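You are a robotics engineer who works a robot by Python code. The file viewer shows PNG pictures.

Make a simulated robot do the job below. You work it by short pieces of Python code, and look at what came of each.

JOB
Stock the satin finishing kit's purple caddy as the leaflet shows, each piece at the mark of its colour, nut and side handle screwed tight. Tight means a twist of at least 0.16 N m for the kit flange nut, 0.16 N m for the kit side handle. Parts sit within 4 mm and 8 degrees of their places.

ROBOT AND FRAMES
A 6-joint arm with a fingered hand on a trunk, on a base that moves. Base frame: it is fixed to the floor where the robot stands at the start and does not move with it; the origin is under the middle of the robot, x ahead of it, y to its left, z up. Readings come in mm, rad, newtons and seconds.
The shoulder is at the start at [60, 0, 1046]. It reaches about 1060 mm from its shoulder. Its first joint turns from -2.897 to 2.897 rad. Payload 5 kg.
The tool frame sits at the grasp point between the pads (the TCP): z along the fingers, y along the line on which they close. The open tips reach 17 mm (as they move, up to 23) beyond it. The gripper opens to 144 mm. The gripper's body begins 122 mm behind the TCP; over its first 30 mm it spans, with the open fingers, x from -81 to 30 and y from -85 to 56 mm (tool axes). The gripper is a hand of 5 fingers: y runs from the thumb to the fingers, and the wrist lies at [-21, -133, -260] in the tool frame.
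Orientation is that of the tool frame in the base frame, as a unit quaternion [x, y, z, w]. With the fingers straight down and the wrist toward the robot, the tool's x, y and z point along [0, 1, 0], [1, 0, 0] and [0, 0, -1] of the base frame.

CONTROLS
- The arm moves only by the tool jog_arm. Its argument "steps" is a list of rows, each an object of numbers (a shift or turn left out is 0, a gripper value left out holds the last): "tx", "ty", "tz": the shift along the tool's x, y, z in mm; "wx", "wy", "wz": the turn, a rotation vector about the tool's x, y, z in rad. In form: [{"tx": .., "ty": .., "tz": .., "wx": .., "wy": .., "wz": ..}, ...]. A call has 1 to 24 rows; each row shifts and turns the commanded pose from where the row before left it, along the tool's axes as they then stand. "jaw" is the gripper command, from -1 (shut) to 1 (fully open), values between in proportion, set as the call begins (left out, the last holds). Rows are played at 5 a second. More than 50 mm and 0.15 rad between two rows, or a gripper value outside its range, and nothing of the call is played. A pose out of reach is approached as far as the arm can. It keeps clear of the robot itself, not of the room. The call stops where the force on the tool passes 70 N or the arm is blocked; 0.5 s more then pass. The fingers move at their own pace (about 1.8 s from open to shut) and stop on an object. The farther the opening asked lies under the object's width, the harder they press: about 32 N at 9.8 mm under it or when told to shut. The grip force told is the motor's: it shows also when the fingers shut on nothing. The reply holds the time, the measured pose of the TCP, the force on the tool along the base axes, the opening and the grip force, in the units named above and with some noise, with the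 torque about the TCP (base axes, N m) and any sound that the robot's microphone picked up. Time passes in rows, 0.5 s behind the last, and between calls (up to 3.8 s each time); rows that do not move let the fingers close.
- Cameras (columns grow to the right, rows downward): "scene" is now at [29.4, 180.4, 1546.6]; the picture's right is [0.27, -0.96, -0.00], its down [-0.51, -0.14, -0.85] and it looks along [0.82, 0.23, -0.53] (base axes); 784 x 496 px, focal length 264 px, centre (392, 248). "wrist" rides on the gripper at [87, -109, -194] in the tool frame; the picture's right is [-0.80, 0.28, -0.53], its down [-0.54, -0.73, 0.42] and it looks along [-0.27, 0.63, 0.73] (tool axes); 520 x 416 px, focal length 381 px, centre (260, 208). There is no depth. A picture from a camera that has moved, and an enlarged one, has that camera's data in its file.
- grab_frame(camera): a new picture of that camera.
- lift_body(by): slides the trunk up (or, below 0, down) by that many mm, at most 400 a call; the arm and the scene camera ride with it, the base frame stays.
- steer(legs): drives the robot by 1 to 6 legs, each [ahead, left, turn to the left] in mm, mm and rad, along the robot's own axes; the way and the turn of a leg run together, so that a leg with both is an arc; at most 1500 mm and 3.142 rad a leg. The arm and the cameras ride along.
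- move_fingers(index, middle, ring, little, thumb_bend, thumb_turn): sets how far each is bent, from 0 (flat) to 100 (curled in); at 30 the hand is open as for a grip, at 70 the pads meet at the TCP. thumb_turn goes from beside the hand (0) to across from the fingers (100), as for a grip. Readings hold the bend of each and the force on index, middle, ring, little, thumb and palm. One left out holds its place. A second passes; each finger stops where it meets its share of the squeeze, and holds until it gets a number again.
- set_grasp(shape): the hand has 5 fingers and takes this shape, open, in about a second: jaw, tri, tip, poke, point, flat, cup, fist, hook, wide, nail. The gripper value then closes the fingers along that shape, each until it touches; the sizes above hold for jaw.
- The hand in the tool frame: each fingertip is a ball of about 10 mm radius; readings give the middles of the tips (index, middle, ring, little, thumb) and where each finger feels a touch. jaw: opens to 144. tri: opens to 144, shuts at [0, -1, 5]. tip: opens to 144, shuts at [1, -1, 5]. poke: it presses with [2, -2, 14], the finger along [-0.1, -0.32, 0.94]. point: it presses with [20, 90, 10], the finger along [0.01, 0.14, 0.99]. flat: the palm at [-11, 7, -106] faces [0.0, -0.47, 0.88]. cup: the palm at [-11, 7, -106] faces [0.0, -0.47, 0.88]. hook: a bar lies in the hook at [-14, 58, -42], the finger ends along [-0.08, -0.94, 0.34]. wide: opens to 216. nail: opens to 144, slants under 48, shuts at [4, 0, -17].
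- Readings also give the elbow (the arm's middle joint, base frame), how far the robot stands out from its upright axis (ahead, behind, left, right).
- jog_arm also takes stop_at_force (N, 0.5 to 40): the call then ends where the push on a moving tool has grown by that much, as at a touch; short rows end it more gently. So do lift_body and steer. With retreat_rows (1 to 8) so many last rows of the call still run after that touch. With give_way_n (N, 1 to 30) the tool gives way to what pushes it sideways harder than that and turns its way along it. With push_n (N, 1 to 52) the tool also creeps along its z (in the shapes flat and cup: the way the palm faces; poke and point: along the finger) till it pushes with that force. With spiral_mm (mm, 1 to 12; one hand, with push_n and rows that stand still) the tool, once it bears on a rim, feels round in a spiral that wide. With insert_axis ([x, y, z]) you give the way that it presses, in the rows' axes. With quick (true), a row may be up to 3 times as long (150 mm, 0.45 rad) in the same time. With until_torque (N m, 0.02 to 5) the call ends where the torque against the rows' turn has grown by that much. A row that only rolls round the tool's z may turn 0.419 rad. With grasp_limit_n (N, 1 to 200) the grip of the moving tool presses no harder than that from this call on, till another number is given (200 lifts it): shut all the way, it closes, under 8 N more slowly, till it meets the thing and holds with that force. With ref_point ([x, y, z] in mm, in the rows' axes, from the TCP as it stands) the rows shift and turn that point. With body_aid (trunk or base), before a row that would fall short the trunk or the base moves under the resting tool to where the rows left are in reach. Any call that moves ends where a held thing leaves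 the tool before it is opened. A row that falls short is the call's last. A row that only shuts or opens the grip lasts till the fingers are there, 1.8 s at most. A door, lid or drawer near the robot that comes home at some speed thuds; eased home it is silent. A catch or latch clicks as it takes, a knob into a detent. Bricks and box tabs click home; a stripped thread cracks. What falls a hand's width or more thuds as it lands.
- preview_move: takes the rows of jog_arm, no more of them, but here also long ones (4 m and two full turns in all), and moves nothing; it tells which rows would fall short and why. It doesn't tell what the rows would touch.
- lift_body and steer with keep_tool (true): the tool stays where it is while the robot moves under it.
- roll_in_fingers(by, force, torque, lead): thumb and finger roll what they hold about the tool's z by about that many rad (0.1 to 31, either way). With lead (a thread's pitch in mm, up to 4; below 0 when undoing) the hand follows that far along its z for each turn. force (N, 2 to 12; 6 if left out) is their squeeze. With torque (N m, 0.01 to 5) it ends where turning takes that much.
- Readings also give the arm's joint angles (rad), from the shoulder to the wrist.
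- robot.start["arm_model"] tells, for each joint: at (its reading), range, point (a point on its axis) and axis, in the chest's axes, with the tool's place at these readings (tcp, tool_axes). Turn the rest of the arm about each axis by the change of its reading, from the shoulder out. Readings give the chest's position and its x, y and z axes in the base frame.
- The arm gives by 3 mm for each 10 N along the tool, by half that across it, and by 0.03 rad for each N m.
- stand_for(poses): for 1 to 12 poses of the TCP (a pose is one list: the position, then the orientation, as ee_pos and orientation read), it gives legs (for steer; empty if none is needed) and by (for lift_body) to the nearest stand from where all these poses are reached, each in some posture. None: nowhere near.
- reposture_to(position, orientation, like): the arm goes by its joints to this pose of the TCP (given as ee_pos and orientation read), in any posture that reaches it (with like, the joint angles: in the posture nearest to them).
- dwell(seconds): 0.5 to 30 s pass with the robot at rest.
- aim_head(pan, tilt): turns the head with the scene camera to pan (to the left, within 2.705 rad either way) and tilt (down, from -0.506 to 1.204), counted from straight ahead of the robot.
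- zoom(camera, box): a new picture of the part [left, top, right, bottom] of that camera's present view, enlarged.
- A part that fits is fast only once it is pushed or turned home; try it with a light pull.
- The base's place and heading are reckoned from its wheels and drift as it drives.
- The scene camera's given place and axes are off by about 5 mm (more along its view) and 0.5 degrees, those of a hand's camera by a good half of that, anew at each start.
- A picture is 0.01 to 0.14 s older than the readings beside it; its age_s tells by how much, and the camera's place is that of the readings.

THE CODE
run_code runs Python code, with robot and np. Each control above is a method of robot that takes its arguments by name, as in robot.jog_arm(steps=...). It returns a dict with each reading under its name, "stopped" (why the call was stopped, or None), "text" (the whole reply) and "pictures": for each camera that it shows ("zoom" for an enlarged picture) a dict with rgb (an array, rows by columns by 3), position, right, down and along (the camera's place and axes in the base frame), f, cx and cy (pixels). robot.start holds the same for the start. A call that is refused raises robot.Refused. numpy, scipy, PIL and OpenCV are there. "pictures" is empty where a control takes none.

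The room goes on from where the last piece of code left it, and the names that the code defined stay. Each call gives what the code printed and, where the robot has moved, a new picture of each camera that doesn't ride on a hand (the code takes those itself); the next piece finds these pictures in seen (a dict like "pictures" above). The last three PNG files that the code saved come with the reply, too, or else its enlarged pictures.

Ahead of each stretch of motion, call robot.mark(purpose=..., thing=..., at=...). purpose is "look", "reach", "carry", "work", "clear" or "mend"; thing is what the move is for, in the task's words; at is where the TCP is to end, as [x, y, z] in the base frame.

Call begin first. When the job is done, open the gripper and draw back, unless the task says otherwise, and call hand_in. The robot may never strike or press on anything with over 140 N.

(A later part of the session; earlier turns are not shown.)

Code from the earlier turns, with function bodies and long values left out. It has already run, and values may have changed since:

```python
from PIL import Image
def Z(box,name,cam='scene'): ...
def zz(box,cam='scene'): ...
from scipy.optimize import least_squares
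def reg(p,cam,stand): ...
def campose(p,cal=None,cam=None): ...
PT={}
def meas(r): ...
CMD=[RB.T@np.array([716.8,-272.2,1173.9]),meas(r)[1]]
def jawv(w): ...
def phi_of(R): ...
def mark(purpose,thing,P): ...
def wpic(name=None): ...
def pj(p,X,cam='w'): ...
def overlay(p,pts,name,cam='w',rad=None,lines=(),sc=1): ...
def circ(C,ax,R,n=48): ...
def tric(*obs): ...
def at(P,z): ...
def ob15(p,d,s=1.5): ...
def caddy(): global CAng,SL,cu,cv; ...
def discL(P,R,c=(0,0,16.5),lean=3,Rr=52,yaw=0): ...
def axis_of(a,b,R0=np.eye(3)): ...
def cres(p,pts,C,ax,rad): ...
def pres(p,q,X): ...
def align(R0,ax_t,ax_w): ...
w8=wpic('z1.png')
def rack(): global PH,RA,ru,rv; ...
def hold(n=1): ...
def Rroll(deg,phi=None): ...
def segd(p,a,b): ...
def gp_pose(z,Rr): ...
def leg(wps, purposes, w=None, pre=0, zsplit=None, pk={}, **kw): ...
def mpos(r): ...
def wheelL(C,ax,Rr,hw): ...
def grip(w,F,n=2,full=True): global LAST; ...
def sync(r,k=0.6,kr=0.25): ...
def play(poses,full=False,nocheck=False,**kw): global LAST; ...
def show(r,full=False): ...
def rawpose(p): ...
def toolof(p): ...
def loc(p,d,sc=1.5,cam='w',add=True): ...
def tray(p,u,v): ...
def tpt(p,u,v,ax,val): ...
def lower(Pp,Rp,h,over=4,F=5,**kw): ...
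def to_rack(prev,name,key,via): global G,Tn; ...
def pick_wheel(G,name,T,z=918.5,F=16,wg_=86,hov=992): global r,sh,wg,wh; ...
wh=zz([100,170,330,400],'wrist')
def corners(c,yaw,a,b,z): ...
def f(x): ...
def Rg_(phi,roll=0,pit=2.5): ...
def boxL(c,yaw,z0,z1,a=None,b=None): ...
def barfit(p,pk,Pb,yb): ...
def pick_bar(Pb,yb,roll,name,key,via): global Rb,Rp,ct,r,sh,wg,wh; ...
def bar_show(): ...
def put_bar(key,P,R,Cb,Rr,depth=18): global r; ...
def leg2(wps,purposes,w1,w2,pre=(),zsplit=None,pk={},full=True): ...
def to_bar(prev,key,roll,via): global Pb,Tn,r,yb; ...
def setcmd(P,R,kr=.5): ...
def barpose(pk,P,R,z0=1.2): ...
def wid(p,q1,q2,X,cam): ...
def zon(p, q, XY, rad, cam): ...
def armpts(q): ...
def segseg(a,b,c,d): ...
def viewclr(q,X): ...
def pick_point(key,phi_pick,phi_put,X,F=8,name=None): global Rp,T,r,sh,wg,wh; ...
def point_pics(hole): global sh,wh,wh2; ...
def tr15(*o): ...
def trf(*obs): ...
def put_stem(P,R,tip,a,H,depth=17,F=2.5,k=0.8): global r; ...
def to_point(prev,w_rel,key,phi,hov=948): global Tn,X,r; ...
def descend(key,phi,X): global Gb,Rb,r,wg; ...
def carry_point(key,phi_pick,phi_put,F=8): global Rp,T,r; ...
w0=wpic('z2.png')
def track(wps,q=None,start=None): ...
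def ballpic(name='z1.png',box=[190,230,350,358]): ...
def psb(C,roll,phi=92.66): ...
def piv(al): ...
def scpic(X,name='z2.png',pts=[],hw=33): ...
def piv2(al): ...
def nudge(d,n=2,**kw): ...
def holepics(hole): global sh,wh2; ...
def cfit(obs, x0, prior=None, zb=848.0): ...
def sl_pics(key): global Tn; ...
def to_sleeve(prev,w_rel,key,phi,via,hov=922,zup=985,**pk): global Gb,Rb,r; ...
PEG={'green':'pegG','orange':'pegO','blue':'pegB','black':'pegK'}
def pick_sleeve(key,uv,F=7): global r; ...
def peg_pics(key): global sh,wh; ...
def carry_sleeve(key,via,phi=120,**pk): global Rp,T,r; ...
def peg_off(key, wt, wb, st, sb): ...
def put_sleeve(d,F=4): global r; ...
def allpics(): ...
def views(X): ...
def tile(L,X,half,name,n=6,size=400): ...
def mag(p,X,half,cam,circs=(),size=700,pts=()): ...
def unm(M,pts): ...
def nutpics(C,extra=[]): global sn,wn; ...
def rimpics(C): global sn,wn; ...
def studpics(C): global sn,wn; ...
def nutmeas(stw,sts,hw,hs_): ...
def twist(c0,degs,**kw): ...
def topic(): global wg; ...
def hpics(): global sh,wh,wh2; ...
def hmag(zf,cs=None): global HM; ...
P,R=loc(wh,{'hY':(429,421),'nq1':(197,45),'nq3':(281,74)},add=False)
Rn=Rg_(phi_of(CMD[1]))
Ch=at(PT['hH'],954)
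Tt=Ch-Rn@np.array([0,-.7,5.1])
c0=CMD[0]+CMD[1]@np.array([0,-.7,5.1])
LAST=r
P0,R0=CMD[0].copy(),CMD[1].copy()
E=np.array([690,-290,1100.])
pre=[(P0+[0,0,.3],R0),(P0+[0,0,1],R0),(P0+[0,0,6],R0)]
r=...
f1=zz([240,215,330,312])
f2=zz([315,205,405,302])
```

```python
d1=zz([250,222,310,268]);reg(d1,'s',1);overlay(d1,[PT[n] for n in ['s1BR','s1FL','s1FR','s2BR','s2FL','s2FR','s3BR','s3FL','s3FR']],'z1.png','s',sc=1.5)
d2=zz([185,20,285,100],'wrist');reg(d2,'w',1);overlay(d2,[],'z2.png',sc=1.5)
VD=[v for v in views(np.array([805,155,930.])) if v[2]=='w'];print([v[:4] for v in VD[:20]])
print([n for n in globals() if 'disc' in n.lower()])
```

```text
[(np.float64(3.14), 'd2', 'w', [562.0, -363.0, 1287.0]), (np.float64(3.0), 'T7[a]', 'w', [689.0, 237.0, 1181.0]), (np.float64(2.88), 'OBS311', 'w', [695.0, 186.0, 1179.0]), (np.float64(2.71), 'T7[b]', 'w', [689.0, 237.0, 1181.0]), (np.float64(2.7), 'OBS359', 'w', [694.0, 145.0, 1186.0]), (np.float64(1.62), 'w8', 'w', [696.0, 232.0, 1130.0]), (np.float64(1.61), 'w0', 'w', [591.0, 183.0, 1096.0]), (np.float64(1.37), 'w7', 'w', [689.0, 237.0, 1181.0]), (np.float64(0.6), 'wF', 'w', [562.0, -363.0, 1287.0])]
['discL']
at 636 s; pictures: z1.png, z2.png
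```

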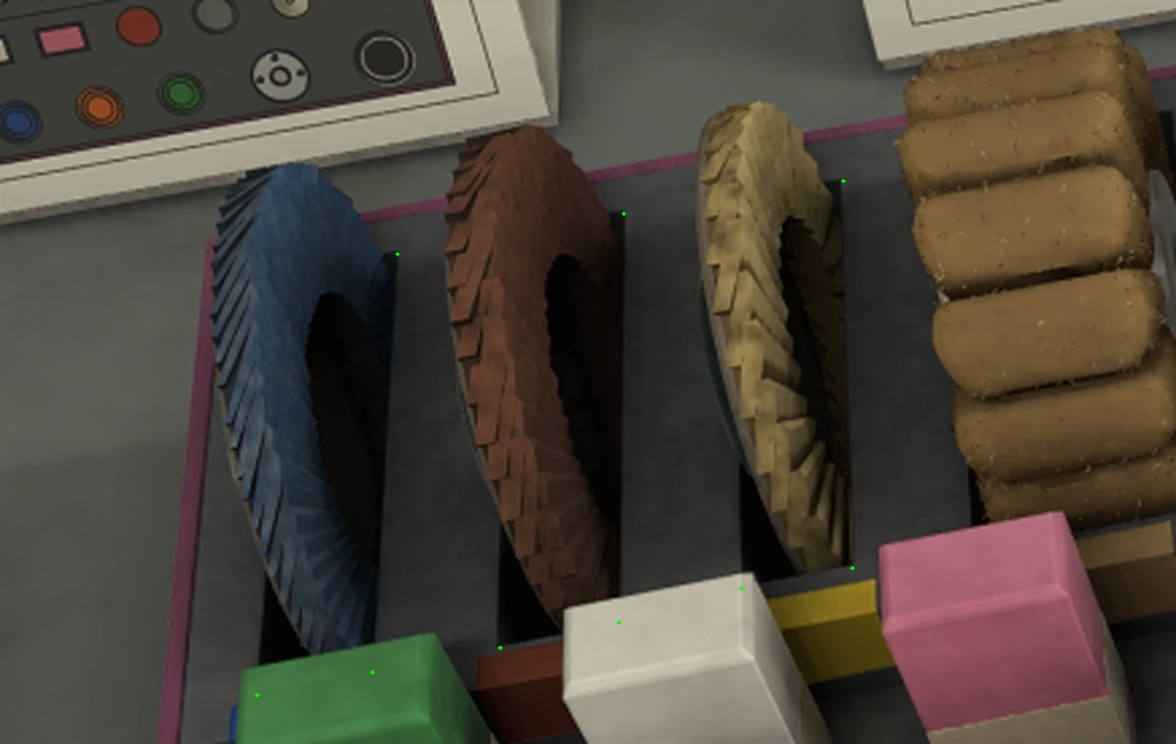

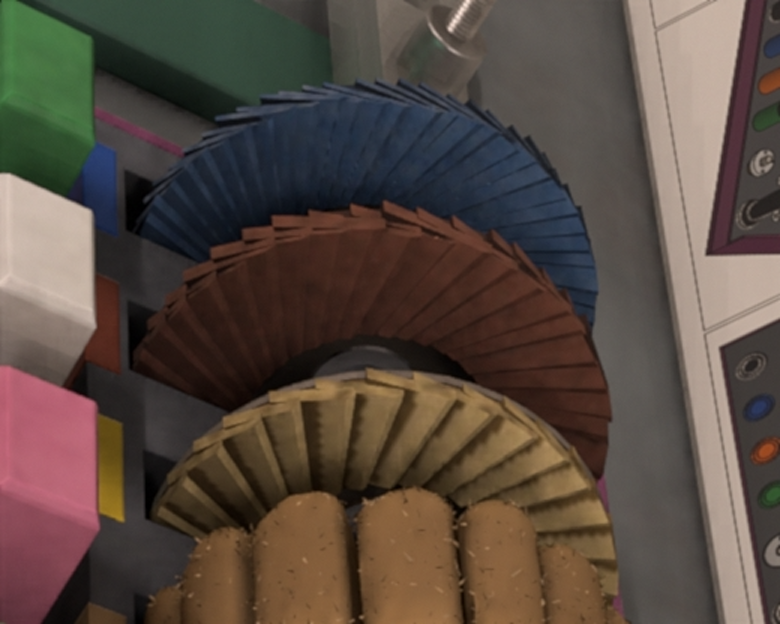

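```python
P,R=loc(d2,{'s2FL':(121,276),'s3FL':(145,450)},add=False) if False else (None,None)
def dfit(obs,V0,R0):
    def ring(x):
        n=np.array([np.sin(x[5]),np.cos(x[5])*np.cos(x[4]),-np.sin(x[4])]);n/=np.linalg.norm(n);e1=np.cross(n,[0,0,1]);e1/=np.linalg.norm(e1);e2=np.cross(e1,n)
        th=np.linspace(0,2*np.pi,241);return [x[:3]+x[3]*(np.cos(t)*e1+np.sin(t)*e2) for t in th]
    def f(x):
        e=[];Rg=ring(x)
        for p,cam,pts in obs:
            C=np.array([pj(p,X,cam)*1.5 for X in Rg]);c0=C.mean(0);px=np.linalg.norm(C-c0,axis=1).max()/x[3]
            for q in pts:
                q=np.array(q,float);i=np.argmin(np.linalg.norm((C[1:]+C[:-1])/2-q,axis=1));d=C[i+1]-C[i];n=np.array([d[1],-d[0]])/np.linalg.norm(d)
                if n@(C[i]-c0)<0:n=-n
                e.append((q-C[i])@n/px)
        return np.r_[e,(x[2]-x[3]-857.5)/2,(x[0]-804.5)/4,x[5]/.1]
    s=least_squares(f,[804.5,V0,857.5+R0,R0,0,0],x_scale=[1,1,1,1,.02,.02]);x=s.x
    print('centre',x[:3].round(1),'R',x[3].round(1),'lean(+left)',np.degrees(x[4]).round(1),'yaw',np.degrees(x[5]).round(1),'rms',np.sqrt(np.mean(s.fun**2)).round(2));return ring(x)
rb=dfit([(d1,'s',[(212,320),(219,400),(235,470),(262,570),(300,648),(214,220)]),(d2,'w',[(143,200),(215,120),(300,89),(400,82),(480,108)])],202,53)
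rr=dfit([(d1,'s',[(445,240),(450,330),(463,420),(490,500),(520,570),(555,620)]),(d2,'w',[(135,350),(210,250),(300,214),(400,205),(500,238)])],160,53)
ry=dfit([(d1,'s',[(697,190),(703,290),(724,400),(750,475),(775,540),(797,572),(703,130)]),(d2,'w',[(153,512),(215,420),(300,383),(380,370),(470,383),(560,440)])],117,50)
overlay(d1,[],'z1.png','s',lines=[rb,rr,ry],sc=1.5)
a_=overlay(w0,[],None,lines=[rb,rr,ry],sc=2.5);b_=overlay(w8,[],None,lines=[rb,rr,ry],sc=2.5)
Image.fromarray(np.hstack([a_[:520,:700],b_[:520,200:1100]])).save('z2.png')
print([(n,((PT[n+'FL']+PT[n+'FR'])/2)[1].round(1)) for n in ('s1','s2','s3')])
```

```text
centre [804.5 198.9 908.8] R 51.5 lean(+left) -1.6 yaw -1.5 rms 0.25
centre [803.7 152.4 908.9] R 51.6 lean(+left) 4.5 yaw 2.8 rms 0.31
centre [805.2 111.9 906.7] R 48.8 lean(+left) 2.7 yaw 1.2 rms 0.3
[('s1', np.float64(197.0)), ('s2', np.float64(154.0)), ('s3', np.float64(111.6))]
at 636 s; pictures: z1.png, z2.png
```

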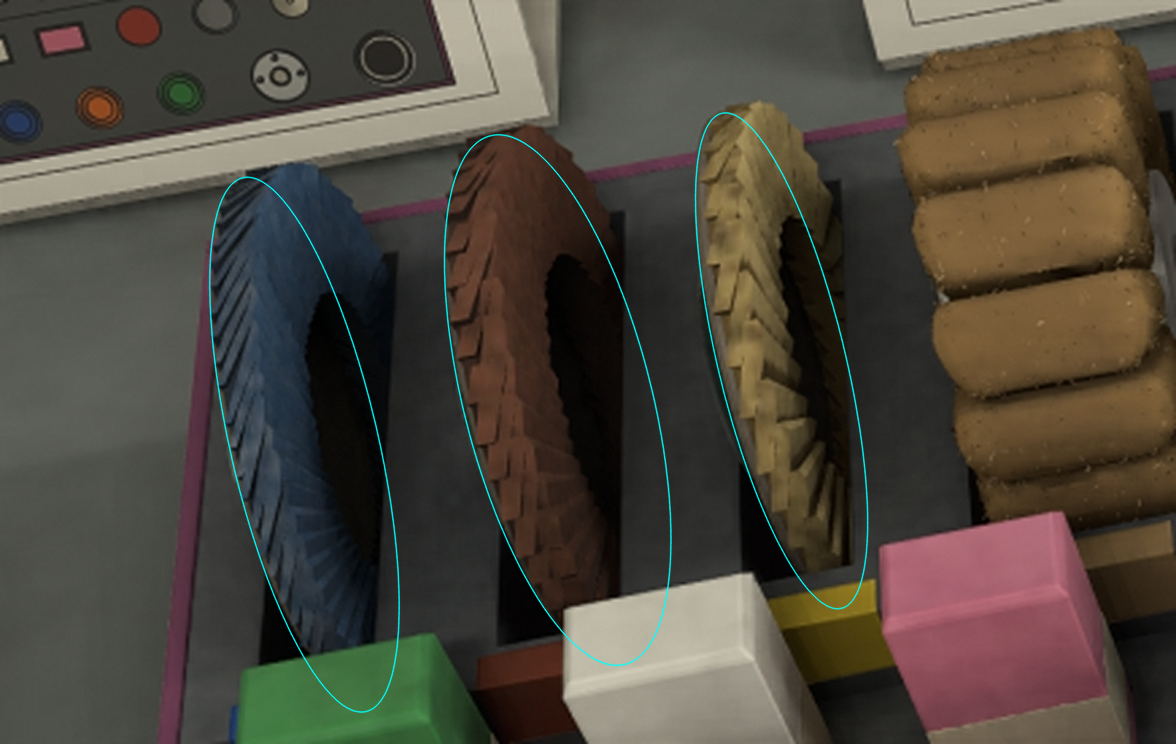

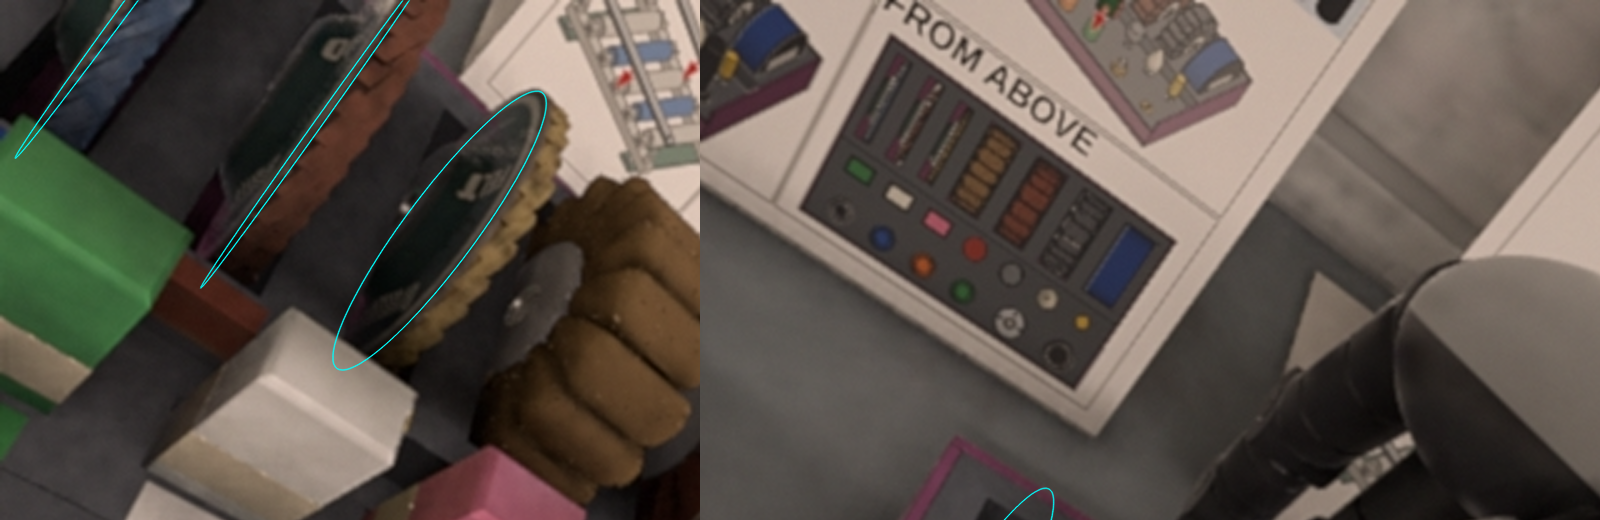

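```python
g1=zz([252,250,338,304]);g2=zz([318,232,398,284]);reg(g1,'s',1);reg(g2,'s',1)
L=[circ(at(PT[n],921.8),[0,0,1],15.8) for n in PEG.values()]+[circ(at(PT['hR'],917),[0,0,1],14.5),circ(at(PT['hG'],911),campose(g2,cam='s')[1]-PT['hG'],14.8),circ(at(PT['hH'],971.3),[0,0,1],13.4),circ(at(PT['stud'],897),[0,0,1],19)]
pts=[at(PT['hW'],935.5),at(PT['hY'],926.5)]+[at(PT[b+c],935) for b in ('b1','b2','b3') for c in ('FL','FR','BL','BR')]
overlay(g1,pts,'z1.png','s',lines=L,sc=1.5);overlay(g2,pts,'z2.png','s',lines=L,sc=1.5)
Z([0,190,260,380],'z3.png');
```

```text
at 636 s; pictures: z1.png, z2.png, z3.png
```

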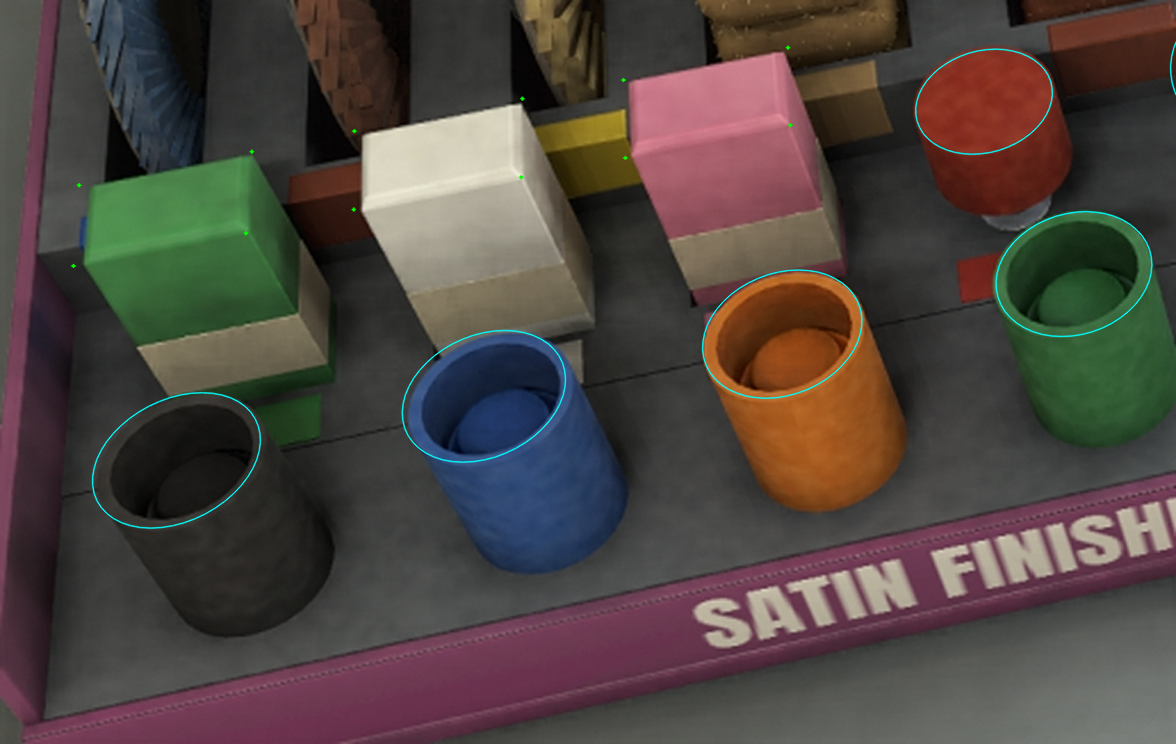

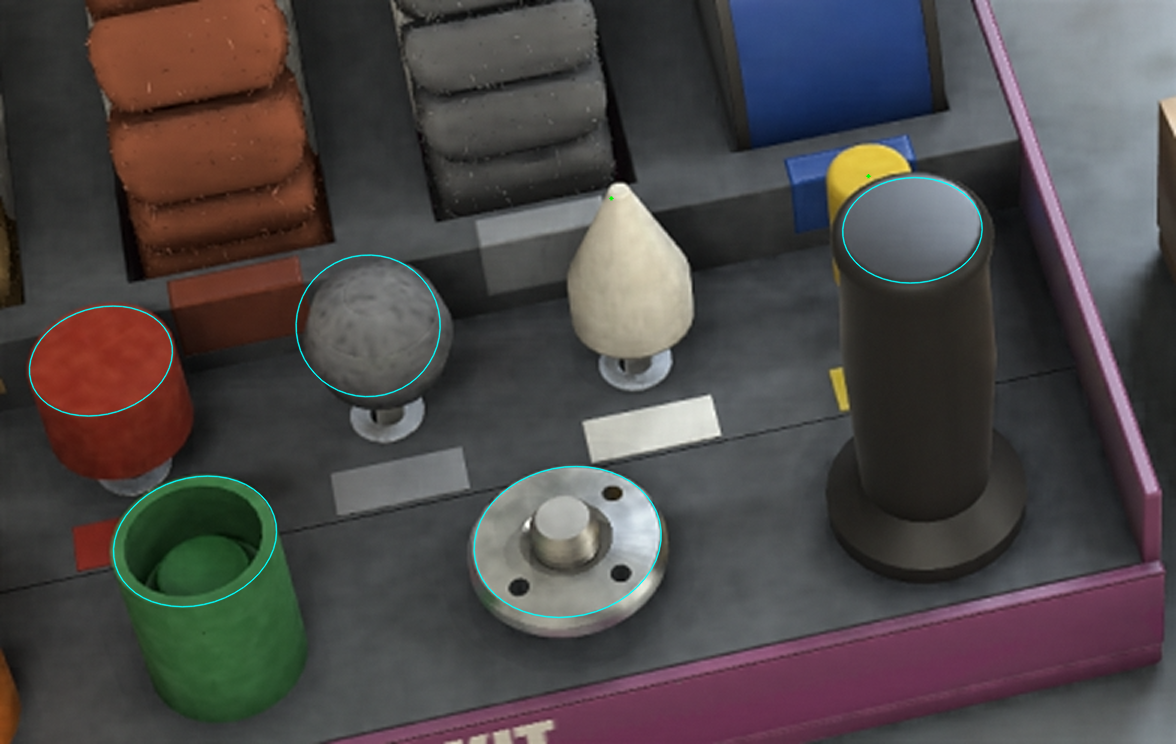

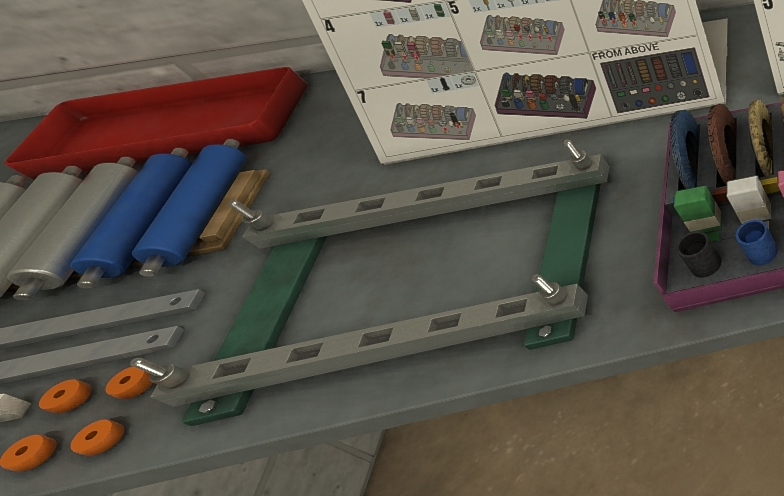

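Request:
hand_in()

```text
Handed in.
```

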